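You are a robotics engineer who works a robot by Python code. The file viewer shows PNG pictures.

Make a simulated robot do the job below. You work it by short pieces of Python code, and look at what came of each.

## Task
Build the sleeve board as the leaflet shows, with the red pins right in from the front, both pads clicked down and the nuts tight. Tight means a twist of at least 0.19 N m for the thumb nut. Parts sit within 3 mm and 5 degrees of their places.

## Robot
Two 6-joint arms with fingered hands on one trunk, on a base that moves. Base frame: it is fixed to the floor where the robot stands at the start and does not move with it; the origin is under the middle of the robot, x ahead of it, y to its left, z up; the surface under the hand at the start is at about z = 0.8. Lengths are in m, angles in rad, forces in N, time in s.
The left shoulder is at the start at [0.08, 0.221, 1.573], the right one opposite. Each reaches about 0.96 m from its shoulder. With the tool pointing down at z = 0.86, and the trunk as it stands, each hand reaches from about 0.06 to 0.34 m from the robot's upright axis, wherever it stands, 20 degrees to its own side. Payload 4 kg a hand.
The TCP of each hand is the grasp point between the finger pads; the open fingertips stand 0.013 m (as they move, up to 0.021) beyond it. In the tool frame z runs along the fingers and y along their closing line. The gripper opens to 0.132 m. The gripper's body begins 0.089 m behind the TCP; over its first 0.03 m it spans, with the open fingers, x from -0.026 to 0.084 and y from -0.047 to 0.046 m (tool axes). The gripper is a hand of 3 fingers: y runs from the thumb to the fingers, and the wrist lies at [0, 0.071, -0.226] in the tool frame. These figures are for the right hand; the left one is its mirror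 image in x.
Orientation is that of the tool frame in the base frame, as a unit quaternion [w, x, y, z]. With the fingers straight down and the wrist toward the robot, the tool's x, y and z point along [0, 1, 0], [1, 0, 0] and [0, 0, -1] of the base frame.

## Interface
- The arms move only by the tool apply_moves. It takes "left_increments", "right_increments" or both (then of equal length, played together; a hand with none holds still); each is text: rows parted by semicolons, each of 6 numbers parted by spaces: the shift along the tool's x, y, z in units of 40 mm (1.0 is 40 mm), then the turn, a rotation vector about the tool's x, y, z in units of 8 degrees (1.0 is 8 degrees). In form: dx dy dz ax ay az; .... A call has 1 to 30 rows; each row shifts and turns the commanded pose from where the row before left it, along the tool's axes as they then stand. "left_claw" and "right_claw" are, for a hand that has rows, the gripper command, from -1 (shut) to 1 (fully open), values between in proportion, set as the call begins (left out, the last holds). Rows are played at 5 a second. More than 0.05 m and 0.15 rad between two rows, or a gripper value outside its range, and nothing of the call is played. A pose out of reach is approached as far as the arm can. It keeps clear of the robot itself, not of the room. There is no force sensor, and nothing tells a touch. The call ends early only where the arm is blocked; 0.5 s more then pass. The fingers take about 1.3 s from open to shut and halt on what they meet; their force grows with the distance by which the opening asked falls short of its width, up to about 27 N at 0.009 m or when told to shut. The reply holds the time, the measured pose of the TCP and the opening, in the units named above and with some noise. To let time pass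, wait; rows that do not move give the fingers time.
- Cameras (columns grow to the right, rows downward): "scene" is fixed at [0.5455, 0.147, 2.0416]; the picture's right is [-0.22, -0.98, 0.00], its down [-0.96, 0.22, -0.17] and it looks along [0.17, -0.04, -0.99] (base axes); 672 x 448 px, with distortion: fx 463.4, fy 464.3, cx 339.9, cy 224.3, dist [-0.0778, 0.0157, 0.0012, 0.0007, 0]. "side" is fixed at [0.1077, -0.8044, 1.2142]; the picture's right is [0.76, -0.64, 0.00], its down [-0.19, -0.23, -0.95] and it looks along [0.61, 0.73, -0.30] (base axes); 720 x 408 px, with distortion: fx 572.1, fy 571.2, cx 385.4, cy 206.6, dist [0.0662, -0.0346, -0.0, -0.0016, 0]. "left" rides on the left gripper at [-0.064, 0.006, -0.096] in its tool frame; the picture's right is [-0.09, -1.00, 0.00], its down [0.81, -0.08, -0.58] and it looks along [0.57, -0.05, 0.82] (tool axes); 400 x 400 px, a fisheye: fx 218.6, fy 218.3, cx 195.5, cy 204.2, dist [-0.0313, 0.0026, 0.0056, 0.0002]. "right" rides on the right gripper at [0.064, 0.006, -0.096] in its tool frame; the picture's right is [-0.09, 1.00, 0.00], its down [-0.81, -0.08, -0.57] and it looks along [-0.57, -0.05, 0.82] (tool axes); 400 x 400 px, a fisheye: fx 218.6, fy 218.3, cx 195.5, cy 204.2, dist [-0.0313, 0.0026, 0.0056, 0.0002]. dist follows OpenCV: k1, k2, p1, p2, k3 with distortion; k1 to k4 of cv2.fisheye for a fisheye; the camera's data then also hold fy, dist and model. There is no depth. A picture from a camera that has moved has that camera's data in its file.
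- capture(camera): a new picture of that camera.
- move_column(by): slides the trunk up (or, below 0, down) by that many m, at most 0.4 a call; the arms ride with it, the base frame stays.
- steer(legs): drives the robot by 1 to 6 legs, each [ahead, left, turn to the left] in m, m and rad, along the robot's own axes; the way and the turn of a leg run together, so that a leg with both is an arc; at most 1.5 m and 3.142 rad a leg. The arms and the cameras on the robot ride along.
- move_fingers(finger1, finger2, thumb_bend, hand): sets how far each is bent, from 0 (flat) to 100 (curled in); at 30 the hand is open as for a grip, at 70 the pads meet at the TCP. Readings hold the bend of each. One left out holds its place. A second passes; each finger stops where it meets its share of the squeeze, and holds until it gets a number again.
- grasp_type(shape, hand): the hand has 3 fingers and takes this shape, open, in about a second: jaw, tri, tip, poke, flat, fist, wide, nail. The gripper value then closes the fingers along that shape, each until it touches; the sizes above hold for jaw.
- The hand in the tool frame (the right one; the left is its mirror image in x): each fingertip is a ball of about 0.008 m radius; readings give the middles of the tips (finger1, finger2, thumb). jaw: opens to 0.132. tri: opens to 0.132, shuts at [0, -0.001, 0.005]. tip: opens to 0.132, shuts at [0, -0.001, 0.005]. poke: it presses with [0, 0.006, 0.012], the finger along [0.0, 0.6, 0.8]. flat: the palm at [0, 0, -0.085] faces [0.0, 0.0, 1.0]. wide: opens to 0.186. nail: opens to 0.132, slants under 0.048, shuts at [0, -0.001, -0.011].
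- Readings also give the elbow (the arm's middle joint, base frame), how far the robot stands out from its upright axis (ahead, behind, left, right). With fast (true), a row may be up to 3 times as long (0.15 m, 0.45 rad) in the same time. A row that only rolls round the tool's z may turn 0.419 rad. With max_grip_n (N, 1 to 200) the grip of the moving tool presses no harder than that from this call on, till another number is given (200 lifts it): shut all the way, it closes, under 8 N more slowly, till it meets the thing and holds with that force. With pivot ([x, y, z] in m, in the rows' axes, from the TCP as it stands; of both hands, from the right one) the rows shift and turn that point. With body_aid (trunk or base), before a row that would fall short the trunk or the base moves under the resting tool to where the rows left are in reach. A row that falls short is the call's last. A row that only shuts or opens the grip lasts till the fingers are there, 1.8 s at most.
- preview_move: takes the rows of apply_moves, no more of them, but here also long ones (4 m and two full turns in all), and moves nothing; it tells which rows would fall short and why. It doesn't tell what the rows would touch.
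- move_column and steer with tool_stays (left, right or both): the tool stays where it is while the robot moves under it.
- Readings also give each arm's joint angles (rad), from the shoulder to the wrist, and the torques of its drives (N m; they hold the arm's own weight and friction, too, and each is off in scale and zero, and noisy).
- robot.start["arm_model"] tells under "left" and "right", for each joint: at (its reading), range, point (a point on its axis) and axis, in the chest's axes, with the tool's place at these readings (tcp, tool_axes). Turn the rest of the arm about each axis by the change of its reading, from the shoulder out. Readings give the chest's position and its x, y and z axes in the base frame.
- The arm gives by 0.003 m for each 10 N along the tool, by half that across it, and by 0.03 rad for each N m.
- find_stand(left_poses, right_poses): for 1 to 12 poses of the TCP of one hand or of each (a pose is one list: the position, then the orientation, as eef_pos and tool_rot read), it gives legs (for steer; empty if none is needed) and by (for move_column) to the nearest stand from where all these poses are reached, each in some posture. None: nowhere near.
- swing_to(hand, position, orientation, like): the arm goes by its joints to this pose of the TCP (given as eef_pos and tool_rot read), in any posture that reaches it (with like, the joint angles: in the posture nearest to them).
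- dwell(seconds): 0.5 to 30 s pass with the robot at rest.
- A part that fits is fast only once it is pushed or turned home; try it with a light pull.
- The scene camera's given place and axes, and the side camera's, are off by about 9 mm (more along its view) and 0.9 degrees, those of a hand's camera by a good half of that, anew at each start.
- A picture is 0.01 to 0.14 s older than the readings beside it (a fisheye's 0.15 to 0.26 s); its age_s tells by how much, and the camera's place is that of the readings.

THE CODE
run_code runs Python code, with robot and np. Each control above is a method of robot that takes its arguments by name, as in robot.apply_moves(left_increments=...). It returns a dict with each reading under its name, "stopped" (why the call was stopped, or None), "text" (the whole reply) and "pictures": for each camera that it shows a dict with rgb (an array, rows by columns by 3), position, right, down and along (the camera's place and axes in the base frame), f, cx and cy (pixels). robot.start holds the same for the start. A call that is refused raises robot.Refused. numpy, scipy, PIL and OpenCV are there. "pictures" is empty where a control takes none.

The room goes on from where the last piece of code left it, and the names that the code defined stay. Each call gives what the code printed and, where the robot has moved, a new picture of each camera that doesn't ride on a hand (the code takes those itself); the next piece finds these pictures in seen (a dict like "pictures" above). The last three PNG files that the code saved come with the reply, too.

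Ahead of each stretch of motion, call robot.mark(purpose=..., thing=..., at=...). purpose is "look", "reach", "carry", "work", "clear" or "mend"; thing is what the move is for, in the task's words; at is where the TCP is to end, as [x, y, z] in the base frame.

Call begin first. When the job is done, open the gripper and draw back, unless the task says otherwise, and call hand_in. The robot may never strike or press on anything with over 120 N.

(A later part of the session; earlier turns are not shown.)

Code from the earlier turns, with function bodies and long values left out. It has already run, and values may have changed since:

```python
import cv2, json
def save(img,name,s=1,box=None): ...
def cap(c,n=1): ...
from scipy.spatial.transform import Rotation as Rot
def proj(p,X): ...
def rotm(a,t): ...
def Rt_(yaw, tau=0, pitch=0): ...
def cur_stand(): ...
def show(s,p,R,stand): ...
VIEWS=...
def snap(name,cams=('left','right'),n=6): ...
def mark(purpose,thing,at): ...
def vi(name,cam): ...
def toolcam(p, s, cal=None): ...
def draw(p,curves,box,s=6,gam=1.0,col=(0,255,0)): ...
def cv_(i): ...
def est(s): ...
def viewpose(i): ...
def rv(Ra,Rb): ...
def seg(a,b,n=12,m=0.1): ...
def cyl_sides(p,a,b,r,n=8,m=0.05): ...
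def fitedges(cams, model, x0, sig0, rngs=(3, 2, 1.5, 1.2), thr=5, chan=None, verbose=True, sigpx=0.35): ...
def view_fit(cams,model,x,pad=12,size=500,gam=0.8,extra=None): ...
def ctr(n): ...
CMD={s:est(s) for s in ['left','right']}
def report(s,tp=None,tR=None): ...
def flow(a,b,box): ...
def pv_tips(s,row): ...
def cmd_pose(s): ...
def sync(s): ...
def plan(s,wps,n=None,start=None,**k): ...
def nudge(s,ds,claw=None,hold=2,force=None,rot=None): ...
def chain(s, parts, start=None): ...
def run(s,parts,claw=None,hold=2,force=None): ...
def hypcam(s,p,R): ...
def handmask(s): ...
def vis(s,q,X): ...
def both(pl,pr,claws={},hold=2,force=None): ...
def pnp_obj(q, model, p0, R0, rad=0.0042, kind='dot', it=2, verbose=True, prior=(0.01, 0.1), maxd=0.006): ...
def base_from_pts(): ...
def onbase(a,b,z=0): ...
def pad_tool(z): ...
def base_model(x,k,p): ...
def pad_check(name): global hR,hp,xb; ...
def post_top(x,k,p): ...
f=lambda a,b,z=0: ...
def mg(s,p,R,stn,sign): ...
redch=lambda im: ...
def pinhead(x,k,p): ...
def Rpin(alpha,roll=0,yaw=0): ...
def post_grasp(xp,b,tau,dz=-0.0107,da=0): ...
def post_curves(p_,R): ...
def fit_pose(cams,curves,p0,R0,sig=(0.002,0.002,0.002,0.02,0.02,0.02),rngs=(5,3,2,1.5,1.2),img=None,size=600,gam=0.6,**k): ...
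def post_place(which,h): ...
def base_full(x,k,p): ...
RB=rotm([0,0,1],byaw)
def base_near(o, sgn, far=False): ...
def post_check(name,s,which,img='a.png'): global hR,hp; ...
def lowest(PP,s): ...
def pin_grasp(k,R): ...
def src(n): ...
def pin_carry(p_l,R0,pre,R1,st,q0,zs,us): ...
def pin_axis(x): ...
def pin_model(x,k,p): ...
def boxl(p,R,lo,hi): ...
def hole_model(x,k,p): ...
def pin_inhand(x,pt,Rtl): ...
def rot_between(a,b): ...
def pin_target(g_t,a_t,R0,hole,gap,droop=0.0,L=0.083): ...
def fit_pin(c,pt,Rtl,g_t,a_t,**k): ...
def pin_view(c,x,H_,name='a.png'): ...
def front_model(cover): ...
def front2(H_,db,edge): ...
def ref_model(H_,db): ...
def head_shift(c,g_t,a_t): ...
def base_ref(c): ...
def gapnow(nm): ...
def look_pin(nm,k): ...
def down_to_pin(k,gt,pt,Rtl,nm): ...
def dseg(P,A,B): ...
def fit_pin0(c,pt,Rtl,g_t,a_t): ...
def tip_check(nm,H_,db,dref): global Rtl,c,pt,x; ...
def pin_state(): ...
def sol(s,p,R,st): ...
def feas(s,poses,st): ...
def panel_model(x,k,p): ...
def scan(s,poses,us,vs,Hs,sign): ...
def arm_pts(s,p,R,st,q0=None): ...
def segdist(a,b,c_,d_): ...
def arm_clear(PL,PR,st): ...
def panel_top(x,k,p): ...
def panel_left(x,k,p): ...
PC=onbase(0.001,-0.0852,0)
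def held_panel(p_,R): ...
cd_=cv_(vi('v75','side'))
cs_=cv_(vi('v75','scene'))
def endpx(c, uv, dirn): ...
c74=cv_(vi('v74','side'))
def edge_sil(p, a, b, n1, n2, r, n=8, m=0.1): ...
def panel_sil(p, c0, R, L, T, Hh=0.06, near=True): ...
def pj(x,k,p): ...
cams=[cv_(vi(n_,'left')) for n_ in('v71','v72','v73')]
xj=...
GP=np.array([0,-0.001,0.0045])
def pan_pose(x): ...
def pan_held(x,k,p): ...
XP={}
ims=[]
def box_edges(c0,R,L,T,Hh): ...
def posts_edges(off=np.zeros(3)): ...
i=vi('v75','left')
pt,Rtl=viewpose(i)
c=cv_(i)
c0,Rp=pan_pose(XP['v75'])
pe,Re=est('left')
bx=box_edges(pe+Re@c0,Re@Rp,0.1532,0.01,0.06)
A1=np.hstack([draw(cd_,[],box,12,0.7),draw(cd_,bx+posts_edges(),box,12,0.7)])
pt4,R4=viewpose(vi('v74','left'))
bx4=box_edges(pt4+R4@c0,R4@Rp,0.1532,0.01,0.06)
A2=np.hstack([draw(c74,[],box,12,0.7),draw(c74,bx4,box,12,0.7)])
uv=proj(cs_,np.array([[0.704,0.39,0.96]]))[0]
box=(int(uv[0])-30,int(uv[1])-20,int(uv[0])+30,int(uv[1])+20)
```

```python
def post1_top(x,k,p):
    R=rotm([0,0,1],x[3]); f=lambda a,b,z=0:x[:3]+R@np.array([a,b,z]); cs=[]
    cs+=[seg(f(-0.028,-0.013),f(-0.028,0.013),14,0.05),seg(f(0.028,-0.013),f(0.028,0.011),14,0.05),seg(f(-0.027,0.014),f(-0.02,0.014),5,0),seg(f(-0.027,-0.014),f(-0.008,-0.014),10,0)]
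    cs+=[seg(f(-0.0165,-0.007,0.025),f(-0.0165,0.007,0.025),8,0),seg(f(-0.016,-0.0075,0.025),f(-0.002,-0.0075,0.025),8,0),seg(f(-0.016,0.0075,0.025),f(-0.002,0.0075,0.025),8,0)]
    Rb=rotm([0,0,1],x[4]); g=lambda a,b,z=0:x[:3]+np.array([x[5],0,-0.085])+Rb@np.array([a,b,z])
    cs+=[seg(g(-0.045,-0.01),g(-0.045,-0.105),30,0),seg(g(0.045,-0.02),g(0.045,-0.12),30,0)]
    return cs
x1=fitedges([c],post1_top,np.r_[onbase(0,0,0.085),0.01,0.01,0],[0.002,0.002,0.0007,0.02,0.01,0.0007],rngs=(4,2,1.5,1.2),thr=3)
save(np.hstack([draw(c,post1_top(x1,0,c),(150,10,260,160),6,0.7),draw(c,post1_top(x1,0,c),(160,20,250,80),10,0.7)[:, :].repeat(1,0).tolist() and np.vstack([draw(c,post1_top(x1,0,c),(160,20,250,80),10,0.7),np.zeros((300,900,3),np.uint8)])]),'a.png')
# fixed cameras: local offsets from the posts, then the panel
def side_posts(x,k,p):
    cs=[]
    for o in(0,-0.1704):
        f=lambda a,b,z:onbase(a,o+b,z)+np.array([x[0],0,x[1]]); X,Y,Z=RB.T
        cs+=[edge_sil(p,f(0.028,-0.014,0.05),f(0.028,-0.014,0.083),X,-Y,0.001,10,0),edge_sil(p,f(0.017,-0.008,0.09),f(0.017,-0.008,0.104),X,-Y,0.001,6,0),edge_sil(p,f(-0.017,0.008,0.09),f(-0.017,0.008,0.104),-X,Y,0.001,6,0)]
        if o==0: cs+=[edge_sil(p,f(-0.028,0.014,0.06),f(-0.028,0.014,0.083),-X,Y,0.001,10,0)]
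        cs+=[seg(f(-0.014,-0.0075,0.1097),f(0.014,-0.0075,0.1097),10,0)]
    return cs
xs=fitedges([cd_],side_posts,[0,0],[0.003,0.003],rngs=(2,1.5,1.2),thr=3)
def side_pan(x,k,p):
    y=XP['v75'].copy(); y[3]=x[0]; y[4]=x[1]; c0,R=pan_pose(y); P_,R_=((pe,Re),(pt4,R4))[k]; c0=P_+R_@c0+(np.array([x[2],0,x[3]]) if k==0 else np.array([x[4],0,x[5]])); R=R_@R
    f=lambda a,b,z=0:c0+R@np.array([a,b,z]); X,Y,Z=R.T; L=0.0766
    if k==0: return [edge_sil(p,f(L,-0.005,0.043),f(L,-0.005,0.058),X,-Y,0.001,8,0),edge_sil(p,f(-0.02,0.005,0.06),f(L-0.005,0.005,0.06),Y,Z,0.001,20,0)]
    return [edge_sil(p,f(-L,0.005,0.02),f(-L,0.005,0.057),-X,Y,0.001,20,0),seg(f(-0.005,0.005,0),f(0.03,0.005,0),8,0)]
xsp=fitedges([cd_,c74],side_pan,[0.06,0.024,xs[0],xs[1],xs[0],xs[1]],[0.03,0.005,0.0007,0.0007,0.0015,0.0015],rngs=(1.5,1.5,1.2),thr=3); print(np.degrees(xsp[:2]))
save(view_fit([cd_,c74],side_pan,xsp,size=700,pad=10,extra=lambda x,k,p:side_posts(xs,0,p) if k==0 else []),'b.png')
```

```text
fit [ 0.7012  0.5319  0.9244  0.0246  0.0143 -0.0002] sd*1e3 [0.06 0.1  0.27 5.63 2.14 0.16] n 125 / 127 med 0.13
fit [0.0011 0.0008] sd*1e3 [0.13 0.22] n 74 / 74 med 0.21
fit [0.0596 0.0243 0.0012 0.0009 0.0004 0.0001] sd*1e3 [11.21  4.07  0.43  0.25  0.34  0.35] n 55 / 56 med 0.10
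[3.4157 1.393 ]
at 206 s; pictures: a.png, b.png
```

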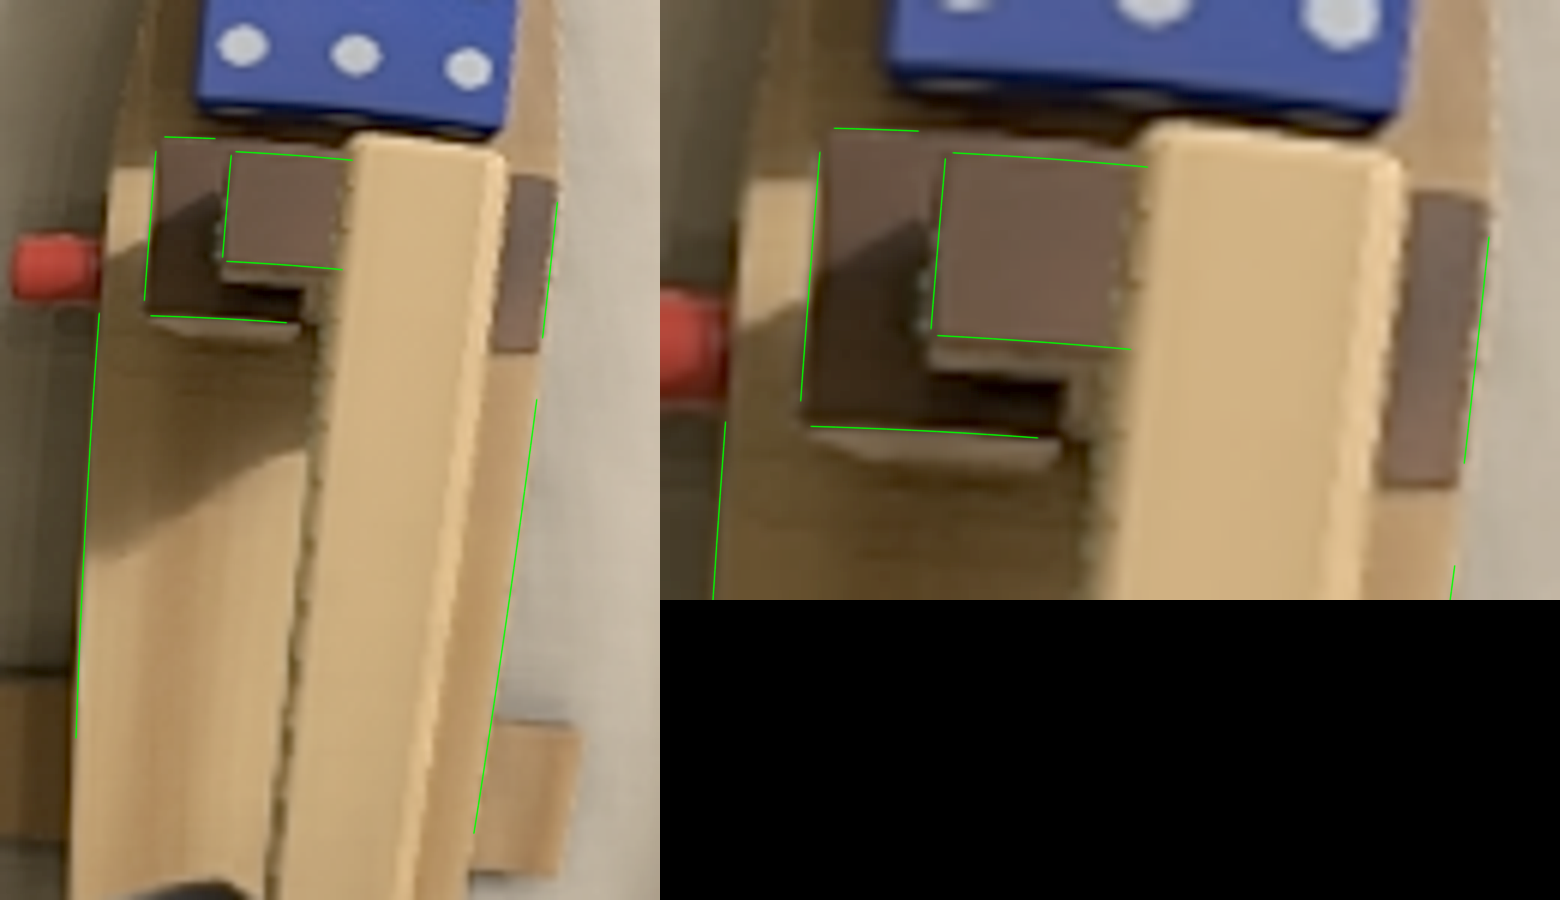

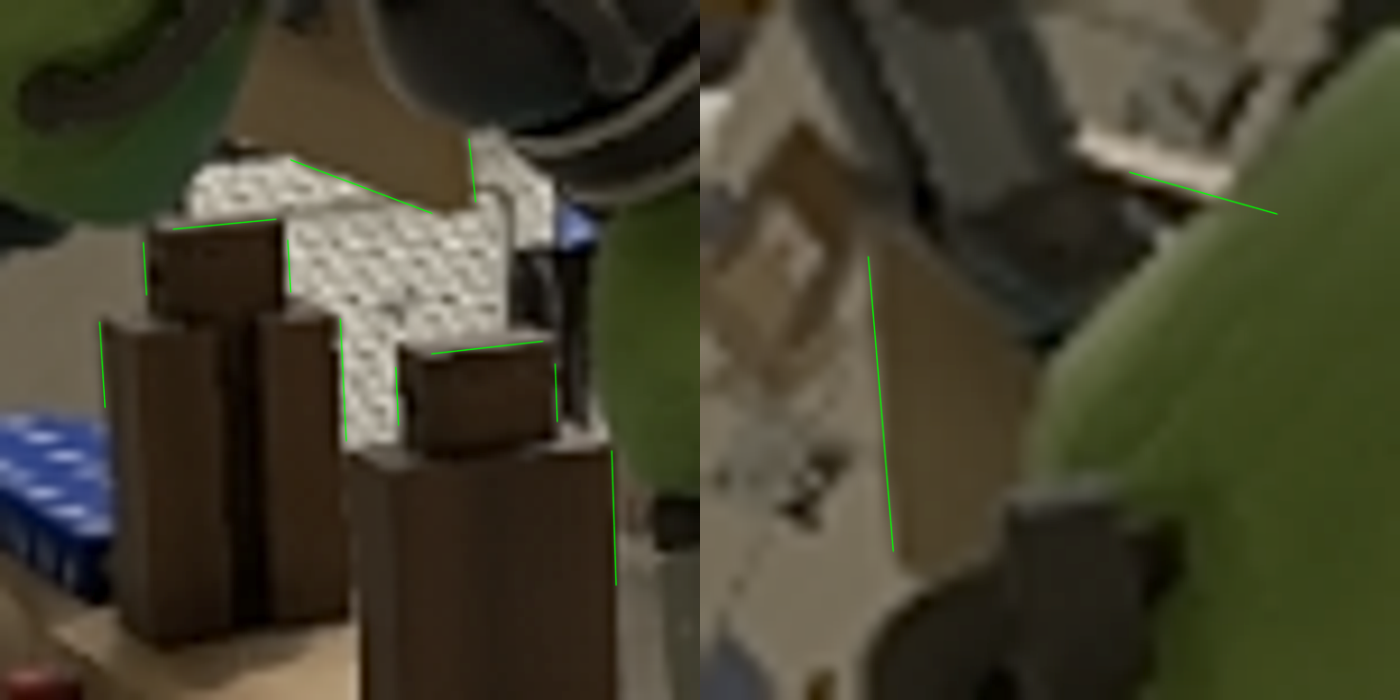

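```python
XPH=XP['v75'].copy(); XPH[3]=np.radians(3.8)
def pan_top_fit(pic,x0):
    tc=toolcam(pic,'left'); m=lambda x,k,p:pan_held(x,k,p)[:3]
    return fitedges([tc],m,x0,[0.0002,0.0005,0.0001,1e-5,0.01,0.01],rngs=(2,1.5,1.2),thr=3)
XPH=pan_top_fit(VIEWS[vi('v75','left')]['pic'],XPH); print(np.degrees(XPH[3:]))
BY=0.015
def pan_target(xh,post1,zb,tilt=0.5,dv=0.0,du=0.0):
    c0,Rp=pan_pose(xh); Rw=Rt_(180+np.degrees(BY))@rotm([0,1,0],np.radians(tilt))
    R=Rw@Rp.T; bot=np.r_[post1[:2],zb]+rotm([0,0,1],BY)@np.array([du,-0.0855+dv,0])
    return bot-R@(c0+Rp@np.array([0,0,0.06])),R
p1,R1=pan_target(XPH,x1[:3],x1[2]+0.025+0.004)
pc,Rc=CMD['left']; tgt=p1+(pe-pt)*0.7+(pc-pe)*0.3; Rg_=R1@Rtl.T@Rc; print(tgt,rv(Rg_,Rc)); show('left',tgt,Rg_,cur_stand())
run('left',[([(tgt,Rg_)],dict(n=4,ease=1))],hold=3)
def pan_check(nm,img='a.png'):
    global c,pt,Rtl,x1,XPH
    snap(nm,('left',),n=8); i=vi(nm,'left'); c=cv_(i); pt,Rtl=viewpose(i)
    XPH=pan_top_fit(VIEWS[i]['pic'],XPH); c0,Rp=pan_pose(XPH)
    x1=fitedges([c],post1_top,np.r_[x1[:3],0.02,BY,0],[0.002,0.002,0.0007,0.02,0.01,0.0007],rngs=(4,2,1.5,1.2),thr=3)
    Rb=rotm([0,0,1],BY)
    for s_ in(-1,1):
        b=pt+Rtl@(c0+Rp@np.array([s_*0.0766,0,0.06])); t_=pt+Rtl@(c0+Rp@np.array([s_*0.0766,0,0])); ref=x1[:3]+Rb@np.array([0,-0.008 if s_<0 else -0.163,0])
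        print('left' if s_<0 else 'right','bottom-groove',(Rb.T@(b-ref)*1000).round(2),'top',(Rb.T@(t_-ref)*1000).round(2))
    save(np.hstack([draw(c,post1_top(x1,0,c)+box_edges(pt+Rtl@c0,Rtl@Rp,0.1532,0.01,0.06),(140,0,290,150),6,0.7),cv2.resize(c['rgb'],(900,900),interpolation=cv2.INTER_CUBIC)]),img)
pan_check('v76')
```

```text
fit [ 0.0001 -0.0006 -0.      0.0663  0.0245  0.0063] sd*1e3 [0.06 0.04 0.1  0.01 2.33 0.76] n 59 / 60 med 0.15
[3.8    1.4034 0.3608]
[0.7021 0.4464 1.0039] [0.7729 3.7644 0.5405]
left [0.7021 0.4464 1.0039] [-0.46  0.65  1.78 -0.3  -1.85 -2.84] m 0.15 B m 0.02 elb [0.42 0.55 1.  ]
left t 207.3 p [0.703  0.4466 1.003 ] err mm [ 0.9  0.2 -0.9] deg [0.07 0.28 0.05] | vs cmd [ 0.9  0.2 -0.9] [0.07 0.28 0.05] w 0.0058 tips [[-0.0115, 0.0085, 0.0048], [0.0121, 0.0093, 0.0048], [-0.0005, -0.0119, 0.0029]] q [-0.46  0.65  1.81 -0.3  -1.87 -2.84] tq [-0.82 22.38  6.44 -0.07  0.46 -0.21]
fit [ 0.0002 -0.0007 -0.      0.0663  0.0226  0.0059] sd*1e3 [0.05 0.03 0.1  0.01 2.33 0.74] n 60 / 60 med 0.13
fit [0.7036 0.5316 0.9248 0.0289 0.0174 0.0001] sd*1e3 [0.05 0.11 0.22 5.51 1.95 0.15] n 125 / 127 med 0.17
left bottom-groove [-0.75 -1.15 27.84] top [-0.75 -0.73 87.84]
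right bottom-groove [-0.52  0.66 28.91] top [-0.51  1.07 88.91]
at 207 s; pictures: scene, side, a.png
```

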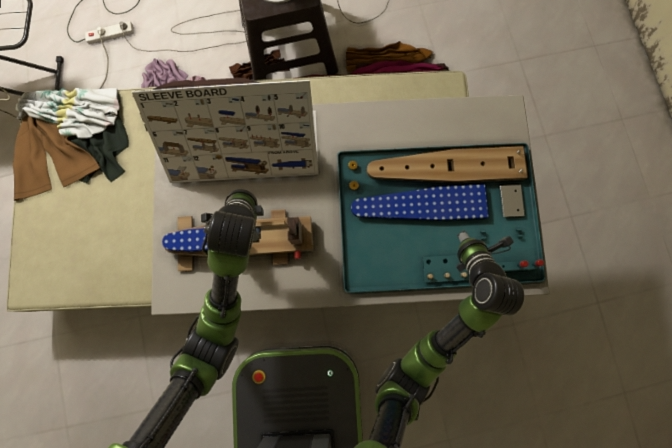

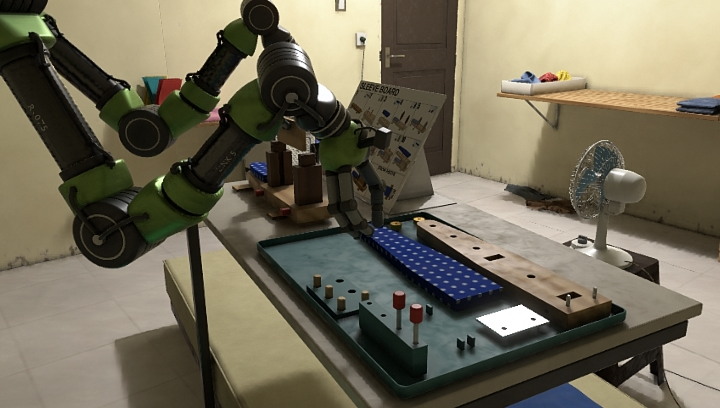

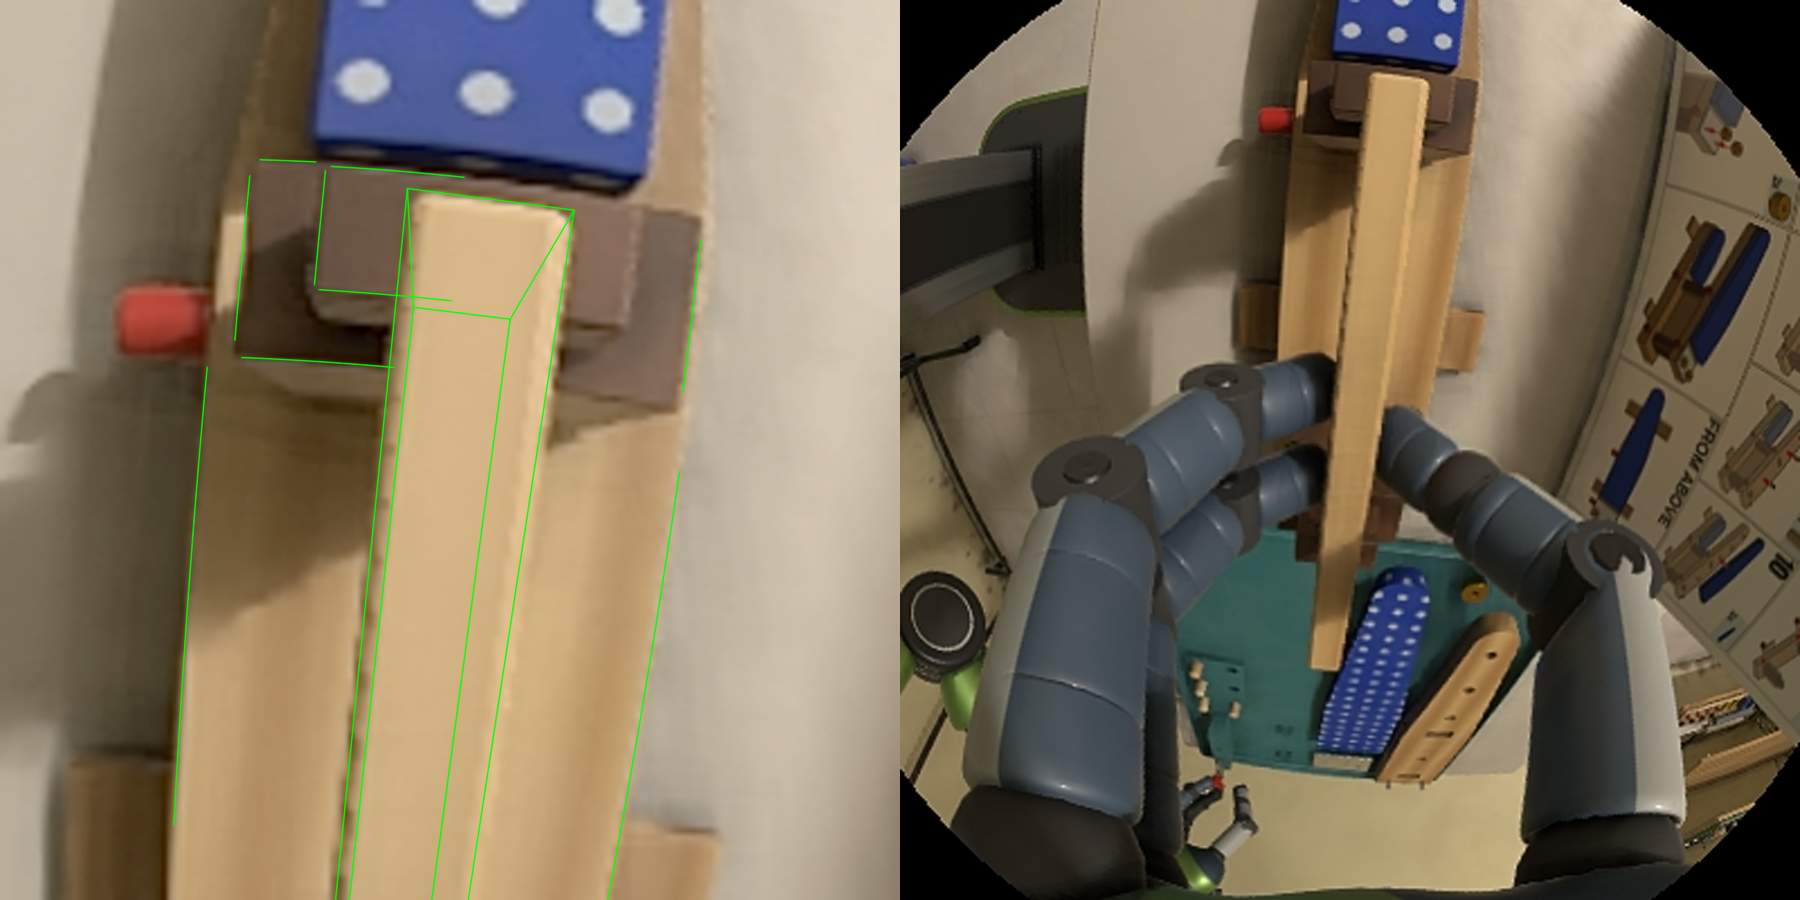

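```python
def post2_top(x,k,p):
    R=rotm([0,0,1],BY); f=lambda a,b,z=0:x1[:3]+R@np.array([a+x[0],b-0.1704+x[1],z+x[2]])
    return [seg(f(s_*0.017,0.008,0.006),f(s_*0.017,0.008,0.02),8,0) for s_ in(-1,1)]+[seg(f(s_*0.0165,-0.0075,0.025),f(s_*0.009,-0.0075,0.025),5,0) for s_ in(-1,1)]
x2=fitedges([c],post2_top,[0,0,0],[0.002,0.0007,0.0005],rngs=(3,2,1.5),thr=3)
save(view_fit([c],post2_top,x2,size=700,pad=15),'b.png')
nudge('left',[(0.0005,0.0001,-0.001),(0,0,-0.002),(0,0,-0.002),(0,0,-0.003)],hold=1)
pe,Re=est('left'); lag=pe[2]-CMD['left'][0][2]; print('lag',lag)
if lag<0.0012:
    nudge('left',[(0,0,-0.005),(0,0,-0.006),(0,0,-0.005)],hold=2)
pan_check('v77')
```

```text
fit [-0.0003 -0.0008  0.0002] sd*1e3 [0.12 0.39 0.38] n 23 / 26 med 0.12
left t 208.5 p [0.7025 0.4464 0.9965]  | vs cmd [-0.1 -0.2  0.6] [0.1  0.3  0.07] w 0.0058 tips [[-0.0115, 0.0085, 0.0048], [0.0121, 0.0093, 0.0048], [-0.0005, -0.0119, 0.0029]] q [-0.46  0.64  1.8  -0.3  -1.86 -2.84] tq [-0.33 21.28  6.49 -0.18  0.6  -0.23]
lag 0.0006338385751728515
left t 209.6 p [0.7033 0.4456 0.9799]  | vs cmd [ 0.8 -1.   0. ] [0.09 0.34 0.06] w 0.0058 tips [[-0.0115, 0.0085, 0.0048], [0.0121, 0.0093, 0.0048], [-0.0005, -0.0119, 0.0029]] q [-0.46  0.61  1.8  -0.3  -1.82 -2.83] tq [-0.36 20.58  6.34 -0.14  0.57 -0.11]
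fit [ 0.0002 -0.0007 -0.      0.0663  0.0223  0.0061] sd*1e3 [0.05 0.03 0.1  0.01 2.32 0.75] n 60 / 60 med 0.13
fit [ 0.7043  0.5321  0.9238  0.0237  0.0169 -0.    ] sd*1e3 [0.04 0.09 0.18 4.68 1.92 0.15] n 122 / 127 med 0.16
left bottom-groove [-0.86 -1.76  5.54] top [-0.74 -1.4  65.54]
right bottom-groove [-0.57  0.04  6.48] top [-0.45  0.4  66.47]
at 210 s; pictures: scene, side, b.png, a.png
```

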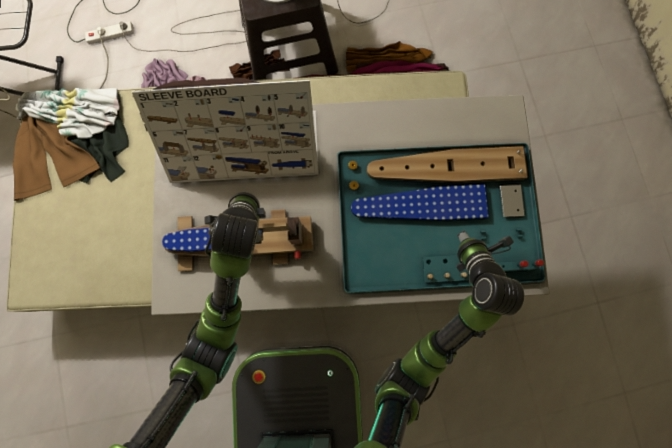

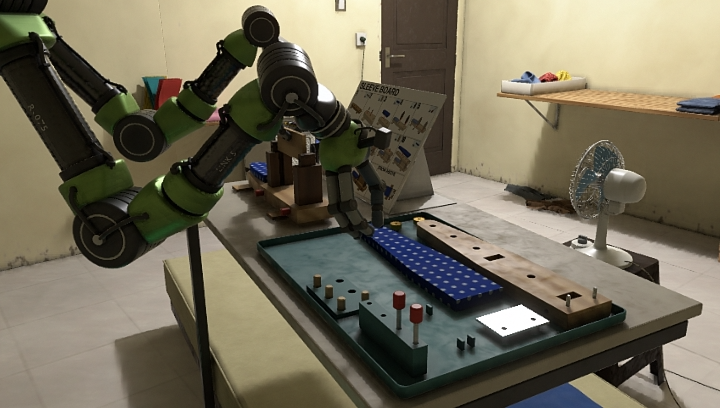

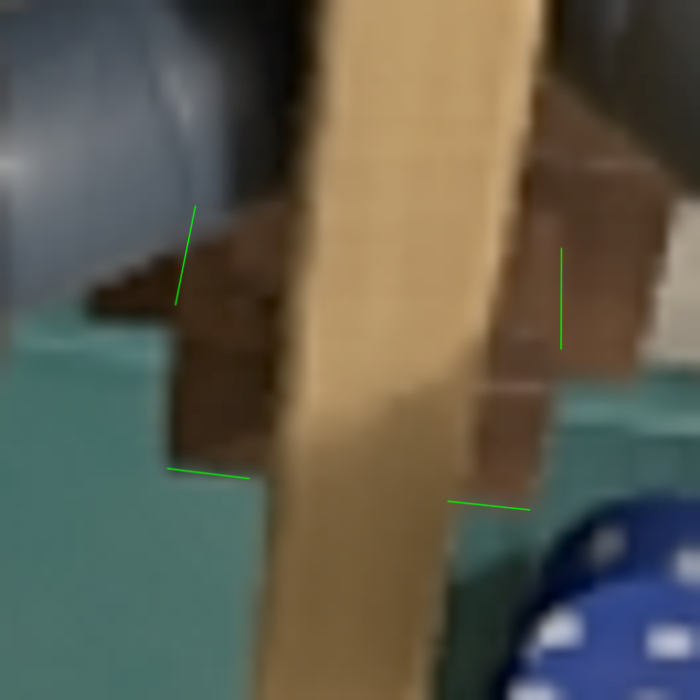

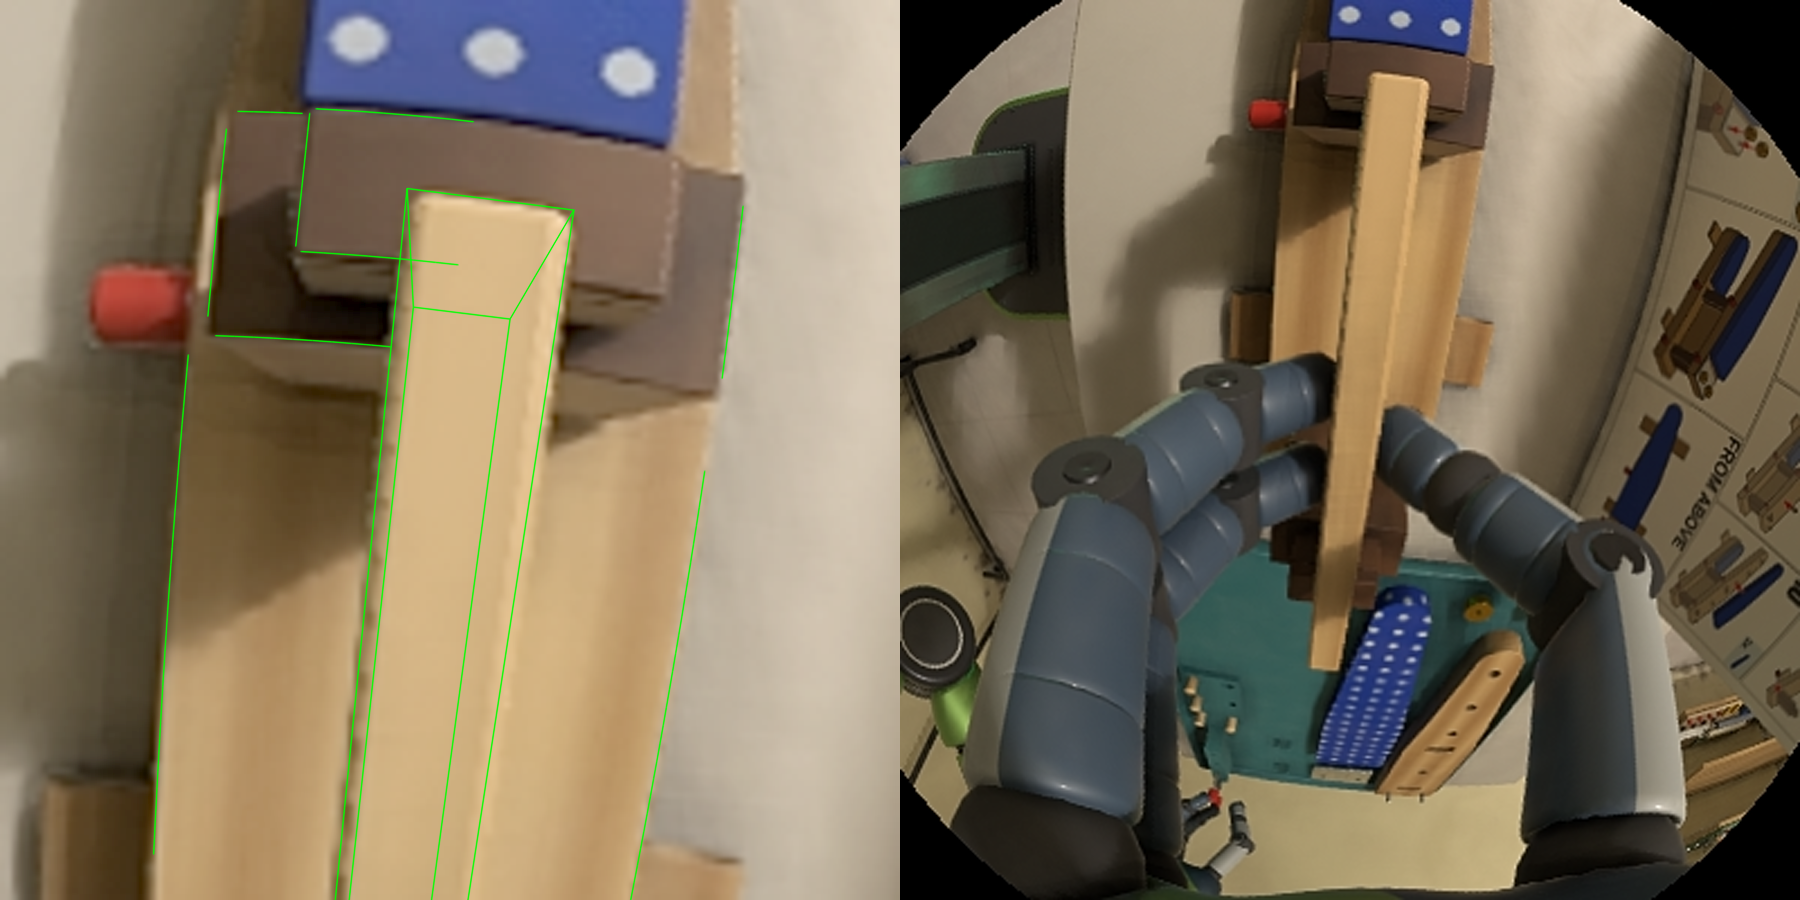

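```python
snap('v77f',('side','scene'),n=24); cd_=cv_(vi('v77f','side')); cs_=cv_(vi('v77f','scene'))
c0,Rp=pan_pose(XPH)
def posts_edges2(p1_,off=np.zeros(3)):
    cs=[]; Rb=rotm([0,0,1],BY)
    for o in(0,-0.171):
        q=p1_+Rb@np.array([0,o,0])+off
        cs+=boxl(q,Rb,(-0.028,-0.014,-0.085),(0.028,0.014,0))+boxl(q,Rb,(-0.017,-0.008,0),(0.017,0.008,0.025))
    q=p1_+off; cs+=[np.array([q+Rb@np.array([s_*0.00575,-0.014,z]) for z in(0,-0.085)]) for s_ in(-1,1)]
    return cs
ims=[]
for cc,ctr,hw,s_ in((cd_,[0.704,0.47,0.94],25,18),(cs_,[0.704,0.39,0.94],25,18)):
    uv=proj(cc,np.array([ctr]))[0]; box=(int(uv[0])-hw,int(uv[1])-hw,int(uv[0])+hw,int(uv[1])+hw)
    ims.append(np.hstack([draw(cc,[],box,s_,0.7),draw(cc,box_edges(pt+Rtl@c0,Rtl@Rp,0.1532,0.01,0.06)+posts_edges2(x1[:3]),box,s_,0.7)]))
save(np.vstack(ims),'a.png')
```

```text
at 210 s; pictures: a.png
```

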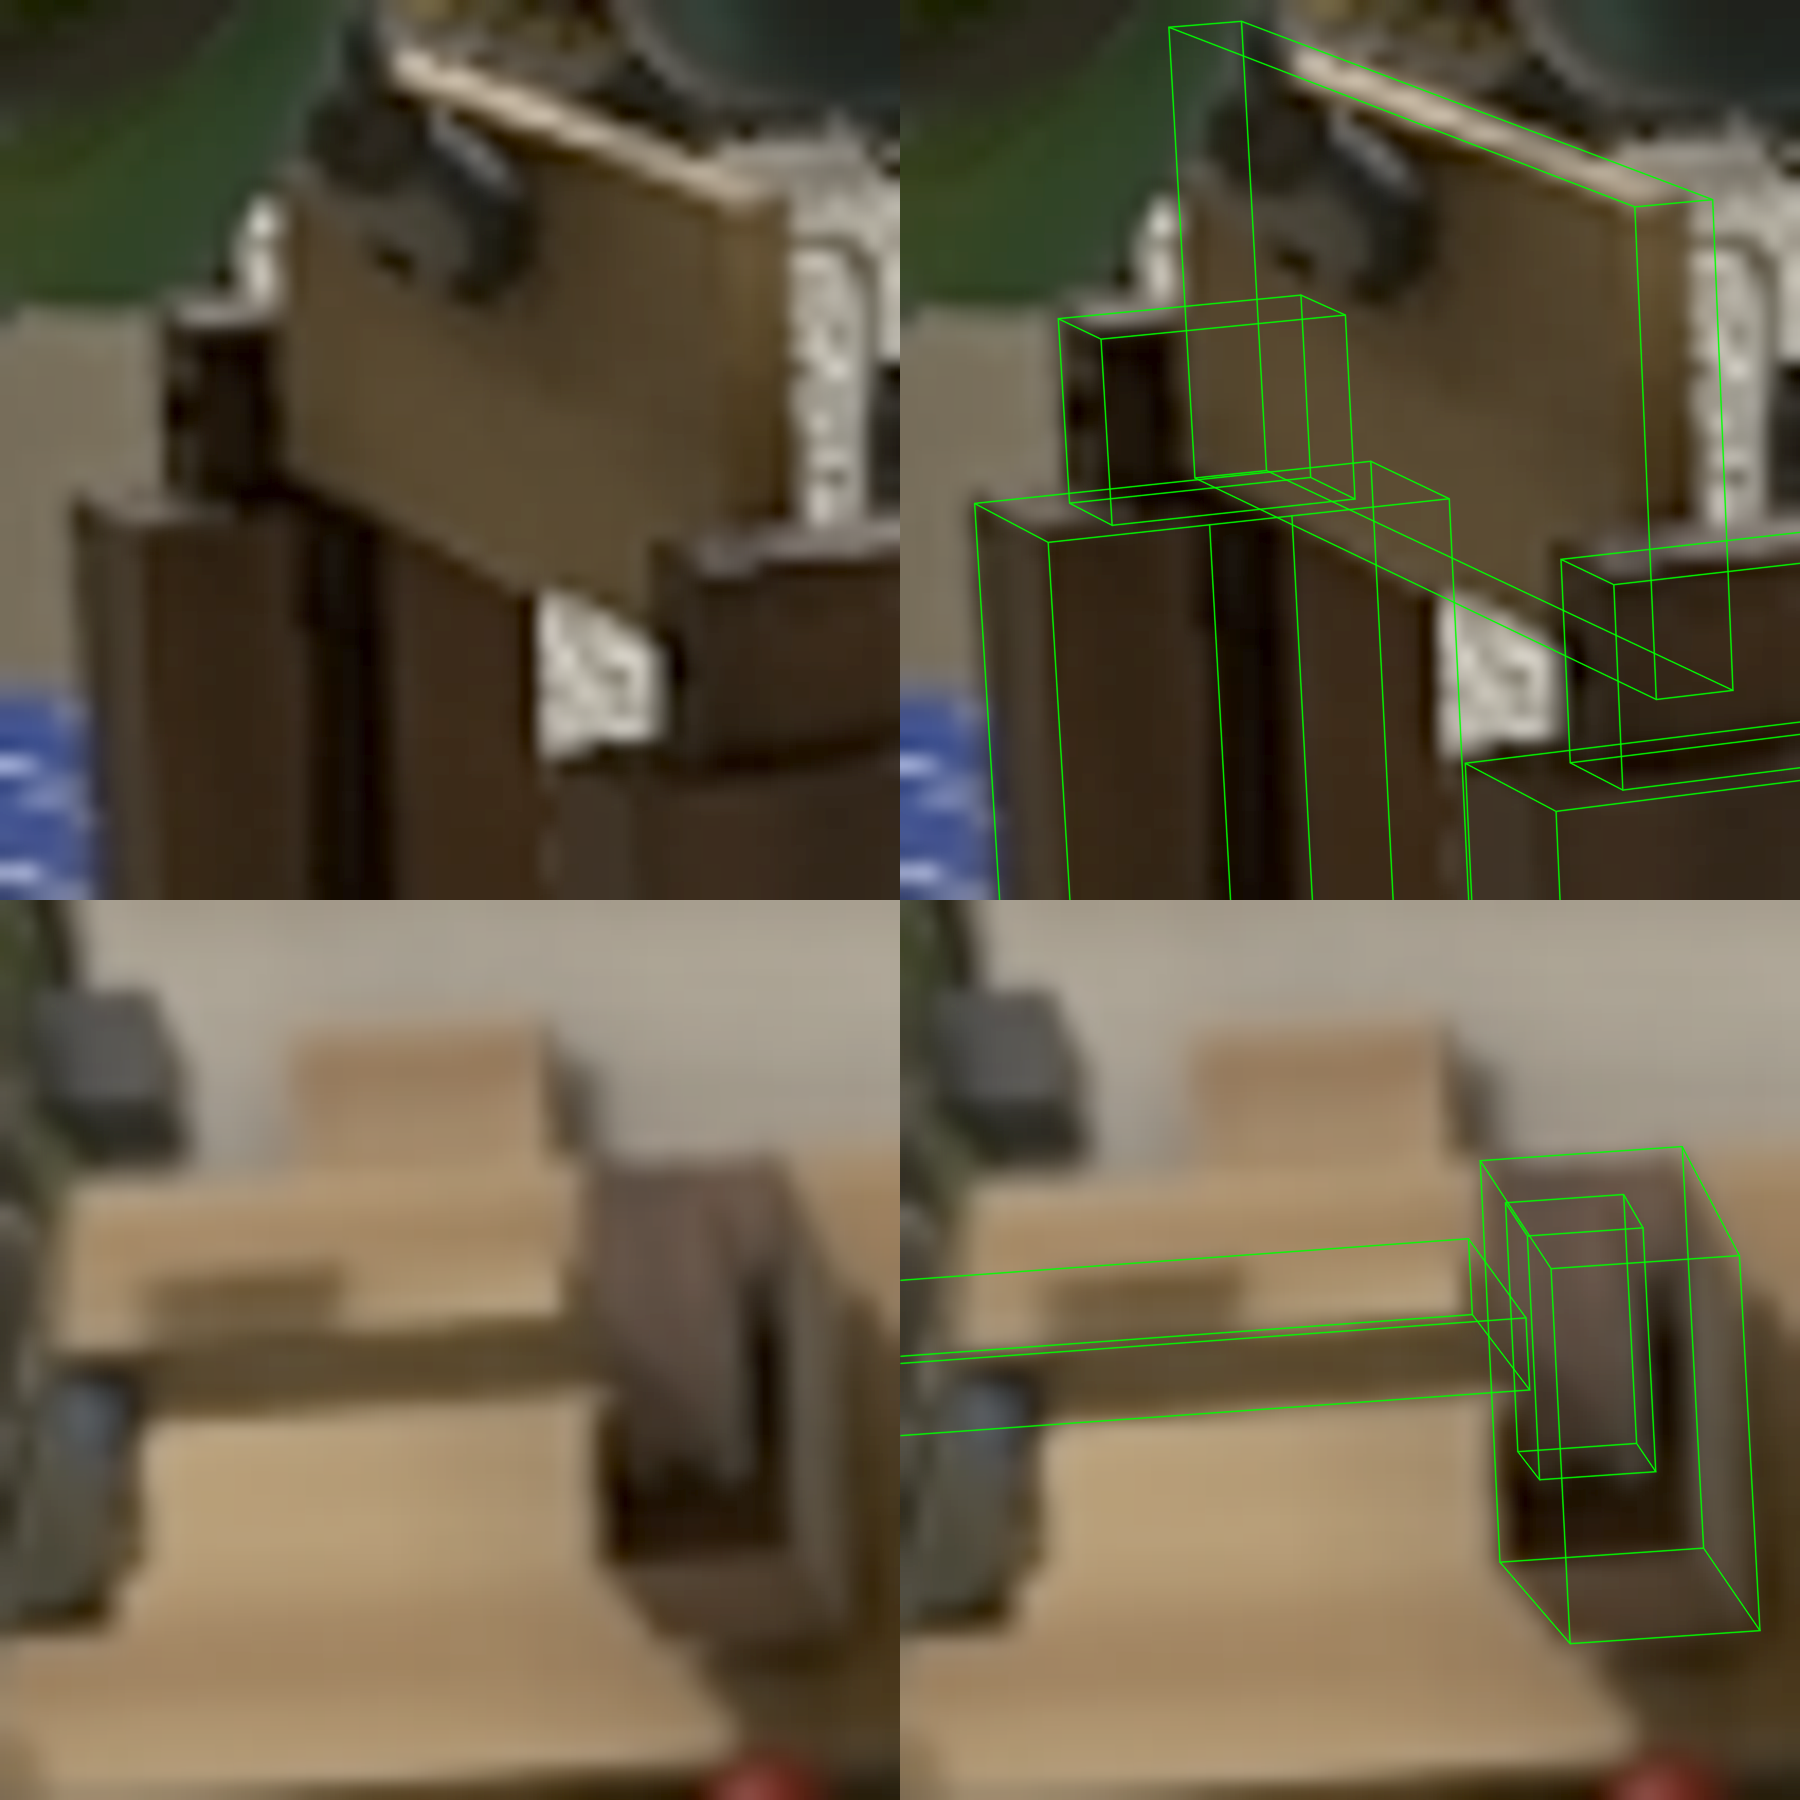

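```python
mark('work','panel',[PC[0],PC[1],0.8402+0.0507])
nudge('left',[(0.0005,0.0005,-0.002),(0,0,-0.002),(0,0,-0.0025),(0,0,-0.003)],hold=1)
pe,Re=est('left'); lag=pe[2]-CMD['left'][0][2]; print('lag',lag)
pan_check('v78')
```

```text
left t 210.8 p [0.7019 0.447  0.9712]  | vs cmd [-1.2 -0.1  0.8] [ 0.06  0.14 -0.  ] w 0.0058 tips [[-0.0115, 0.0085, 0.0048], [0.0121, 0.0093, 0.0048], [-0.0005, -0.0119, 0.0029]] q [-0.46  0.59  1.8  -0.3  -1.8  -2.82] tq [-0.47 19.66  7.49 -0.04  0.49 -0.17]
lag 0.0007909869078981391
fit [ 0.0002 -0.0006 -0.      0.0663  0.021   0.0071] sd*1e3 [0.05 0.03 0.1  0.01 2.3  0.74] n 60 / 60 med 0.14
fit [0.7019 0.5333 0.9227 0.0217 0.0185 0.    ] sd*1e3 [0.04 0.09 0.16 4.67 1.86 0.14] n 124 / 127 med 0.19
left bottom-groove [-0.91 -1.43 -2.32] top [-0.94 -1.14 57.68]
right bottom-groove [-0.69  0.37 -1.57] top [-0.71  0.67 58.43]
at 211 s; pictures: scene, side, a.png
```

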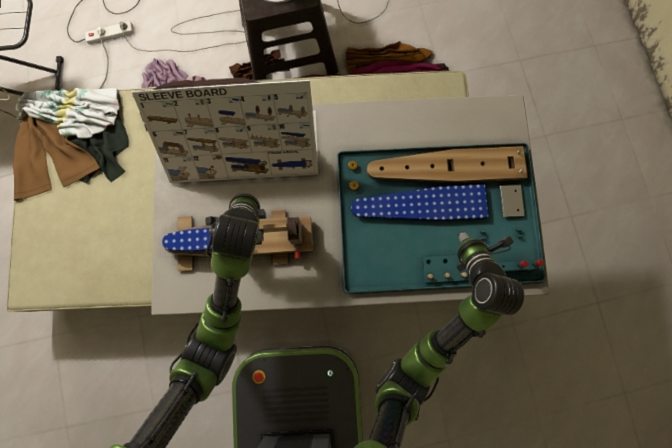

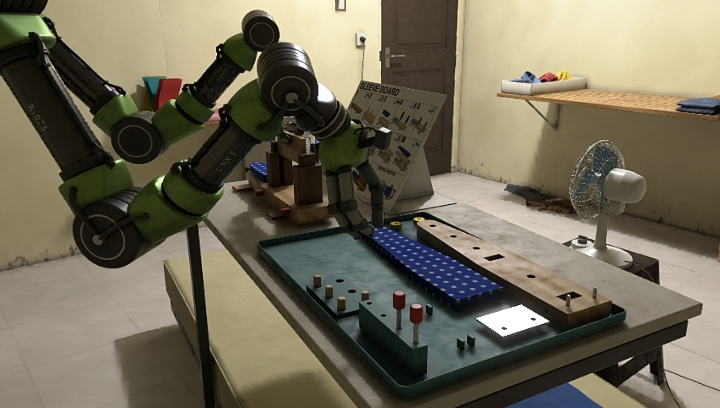

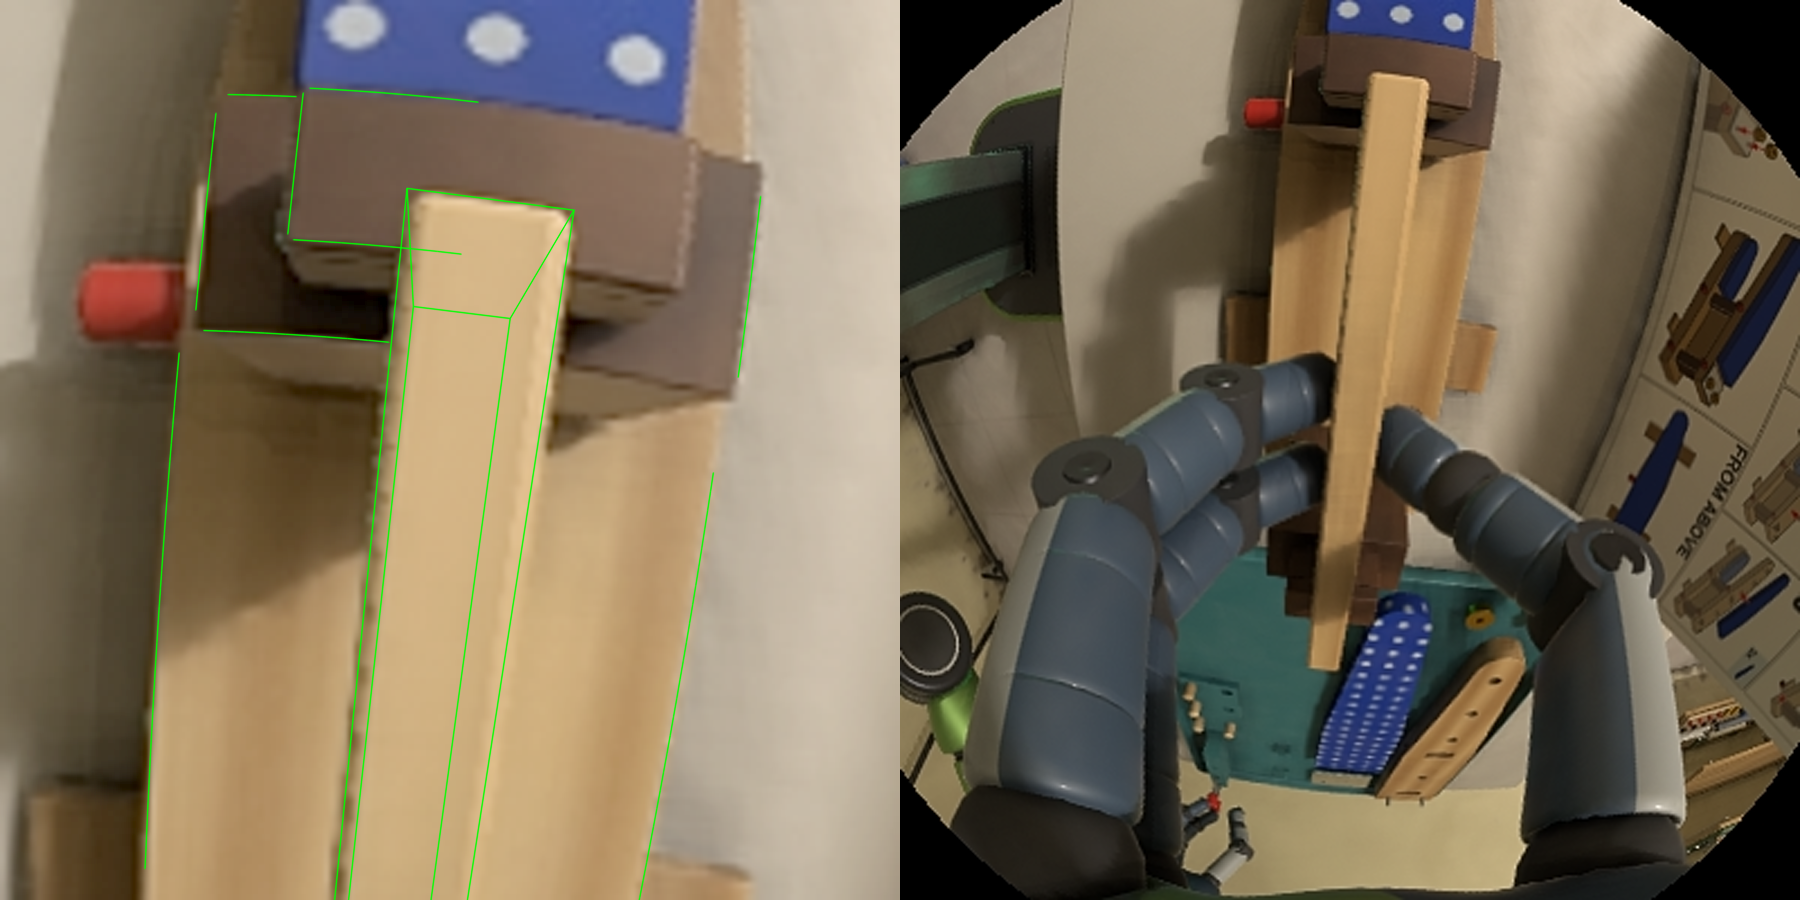

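```python
nudge('left',[(0.0004,0.0001,-0.003),(0,0,-0.005)],hold=0)
pe,Re=est('left'); lag=pe[2]-CMD['left'][0][2]; print('lag',lag)
if lag<0.0025:
    rest=CMD['left'][0][2]-(0.8402+0.0507)+0.002; print(rest)
    w=np.array([0.6,1,1,1,1,0.8,0.5,0.25]); nudge('left',[(0,0,-rest*a/w.sum()) for a in w],hold=1)
snap('v79',('left',),n=6); i=vi('v79','left'); c=cv_(i); XP79=pan_top_fit(VIEWS[i]['pic'],XPH)
sd=cap('side',8); uv=proj(cd_,np.array([[0.704,0.447,0.89]]))[0]; box=(int(uv[0])-50,int(uv[1])-50,int(uv[0])+50,int(uv[1])+50)
save(np.hstack([draw(sd,[],box,8,0.7),cv2.resize(c['rgb'],(800,800),interpolation=cv2.INTER_CUBIC)]),'a.png')
```

```text
left t 211.6 p [0.7041 0.4466 0.9629]  | vs cmd [ 0.6 -0.5  0.5] [0.02 0.17 0.02] w 0.0058 tips [[-0.0115, 0.0085, 0.0048], [0.0121, 0.0093, 0.0048], [-0.0005, -0.0119, 0.0029]] q [-0.46  0.58  1.79 -0.3  -1.78 -2.82] tq [-0.37 20.67  7.2  -0.12  0.54 -0.06]
lag 0.0005391031608089625
0.07349876617537288
left t 213.6 p [0.7027 0.4468 0.8904]  | vs cmd [-0.8 -0.3  1.5] [ 0.05  0.11 -0.05] w 0.006 tips [[-0.0115, 0.0085, 0.0048], [0.0121, 0.0093, 0.0048], [-0.0005, -0.0119, 0.0029]] q [-0.46  0.47  1.72 -0.29 -1.62 -2.77] tq [-0.61 18.55  6.52 -0.13  0.37 -0.24]
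fit [ 0.0002 -0.0007 -0.      0.0663  0.0161  0.005 ] sd*1e3 [0.06 0.04 0.1  0.01 2.26 0.79] n 60 / 60 med 0.15
at 214 s; pictures: scene, side, a.png
```

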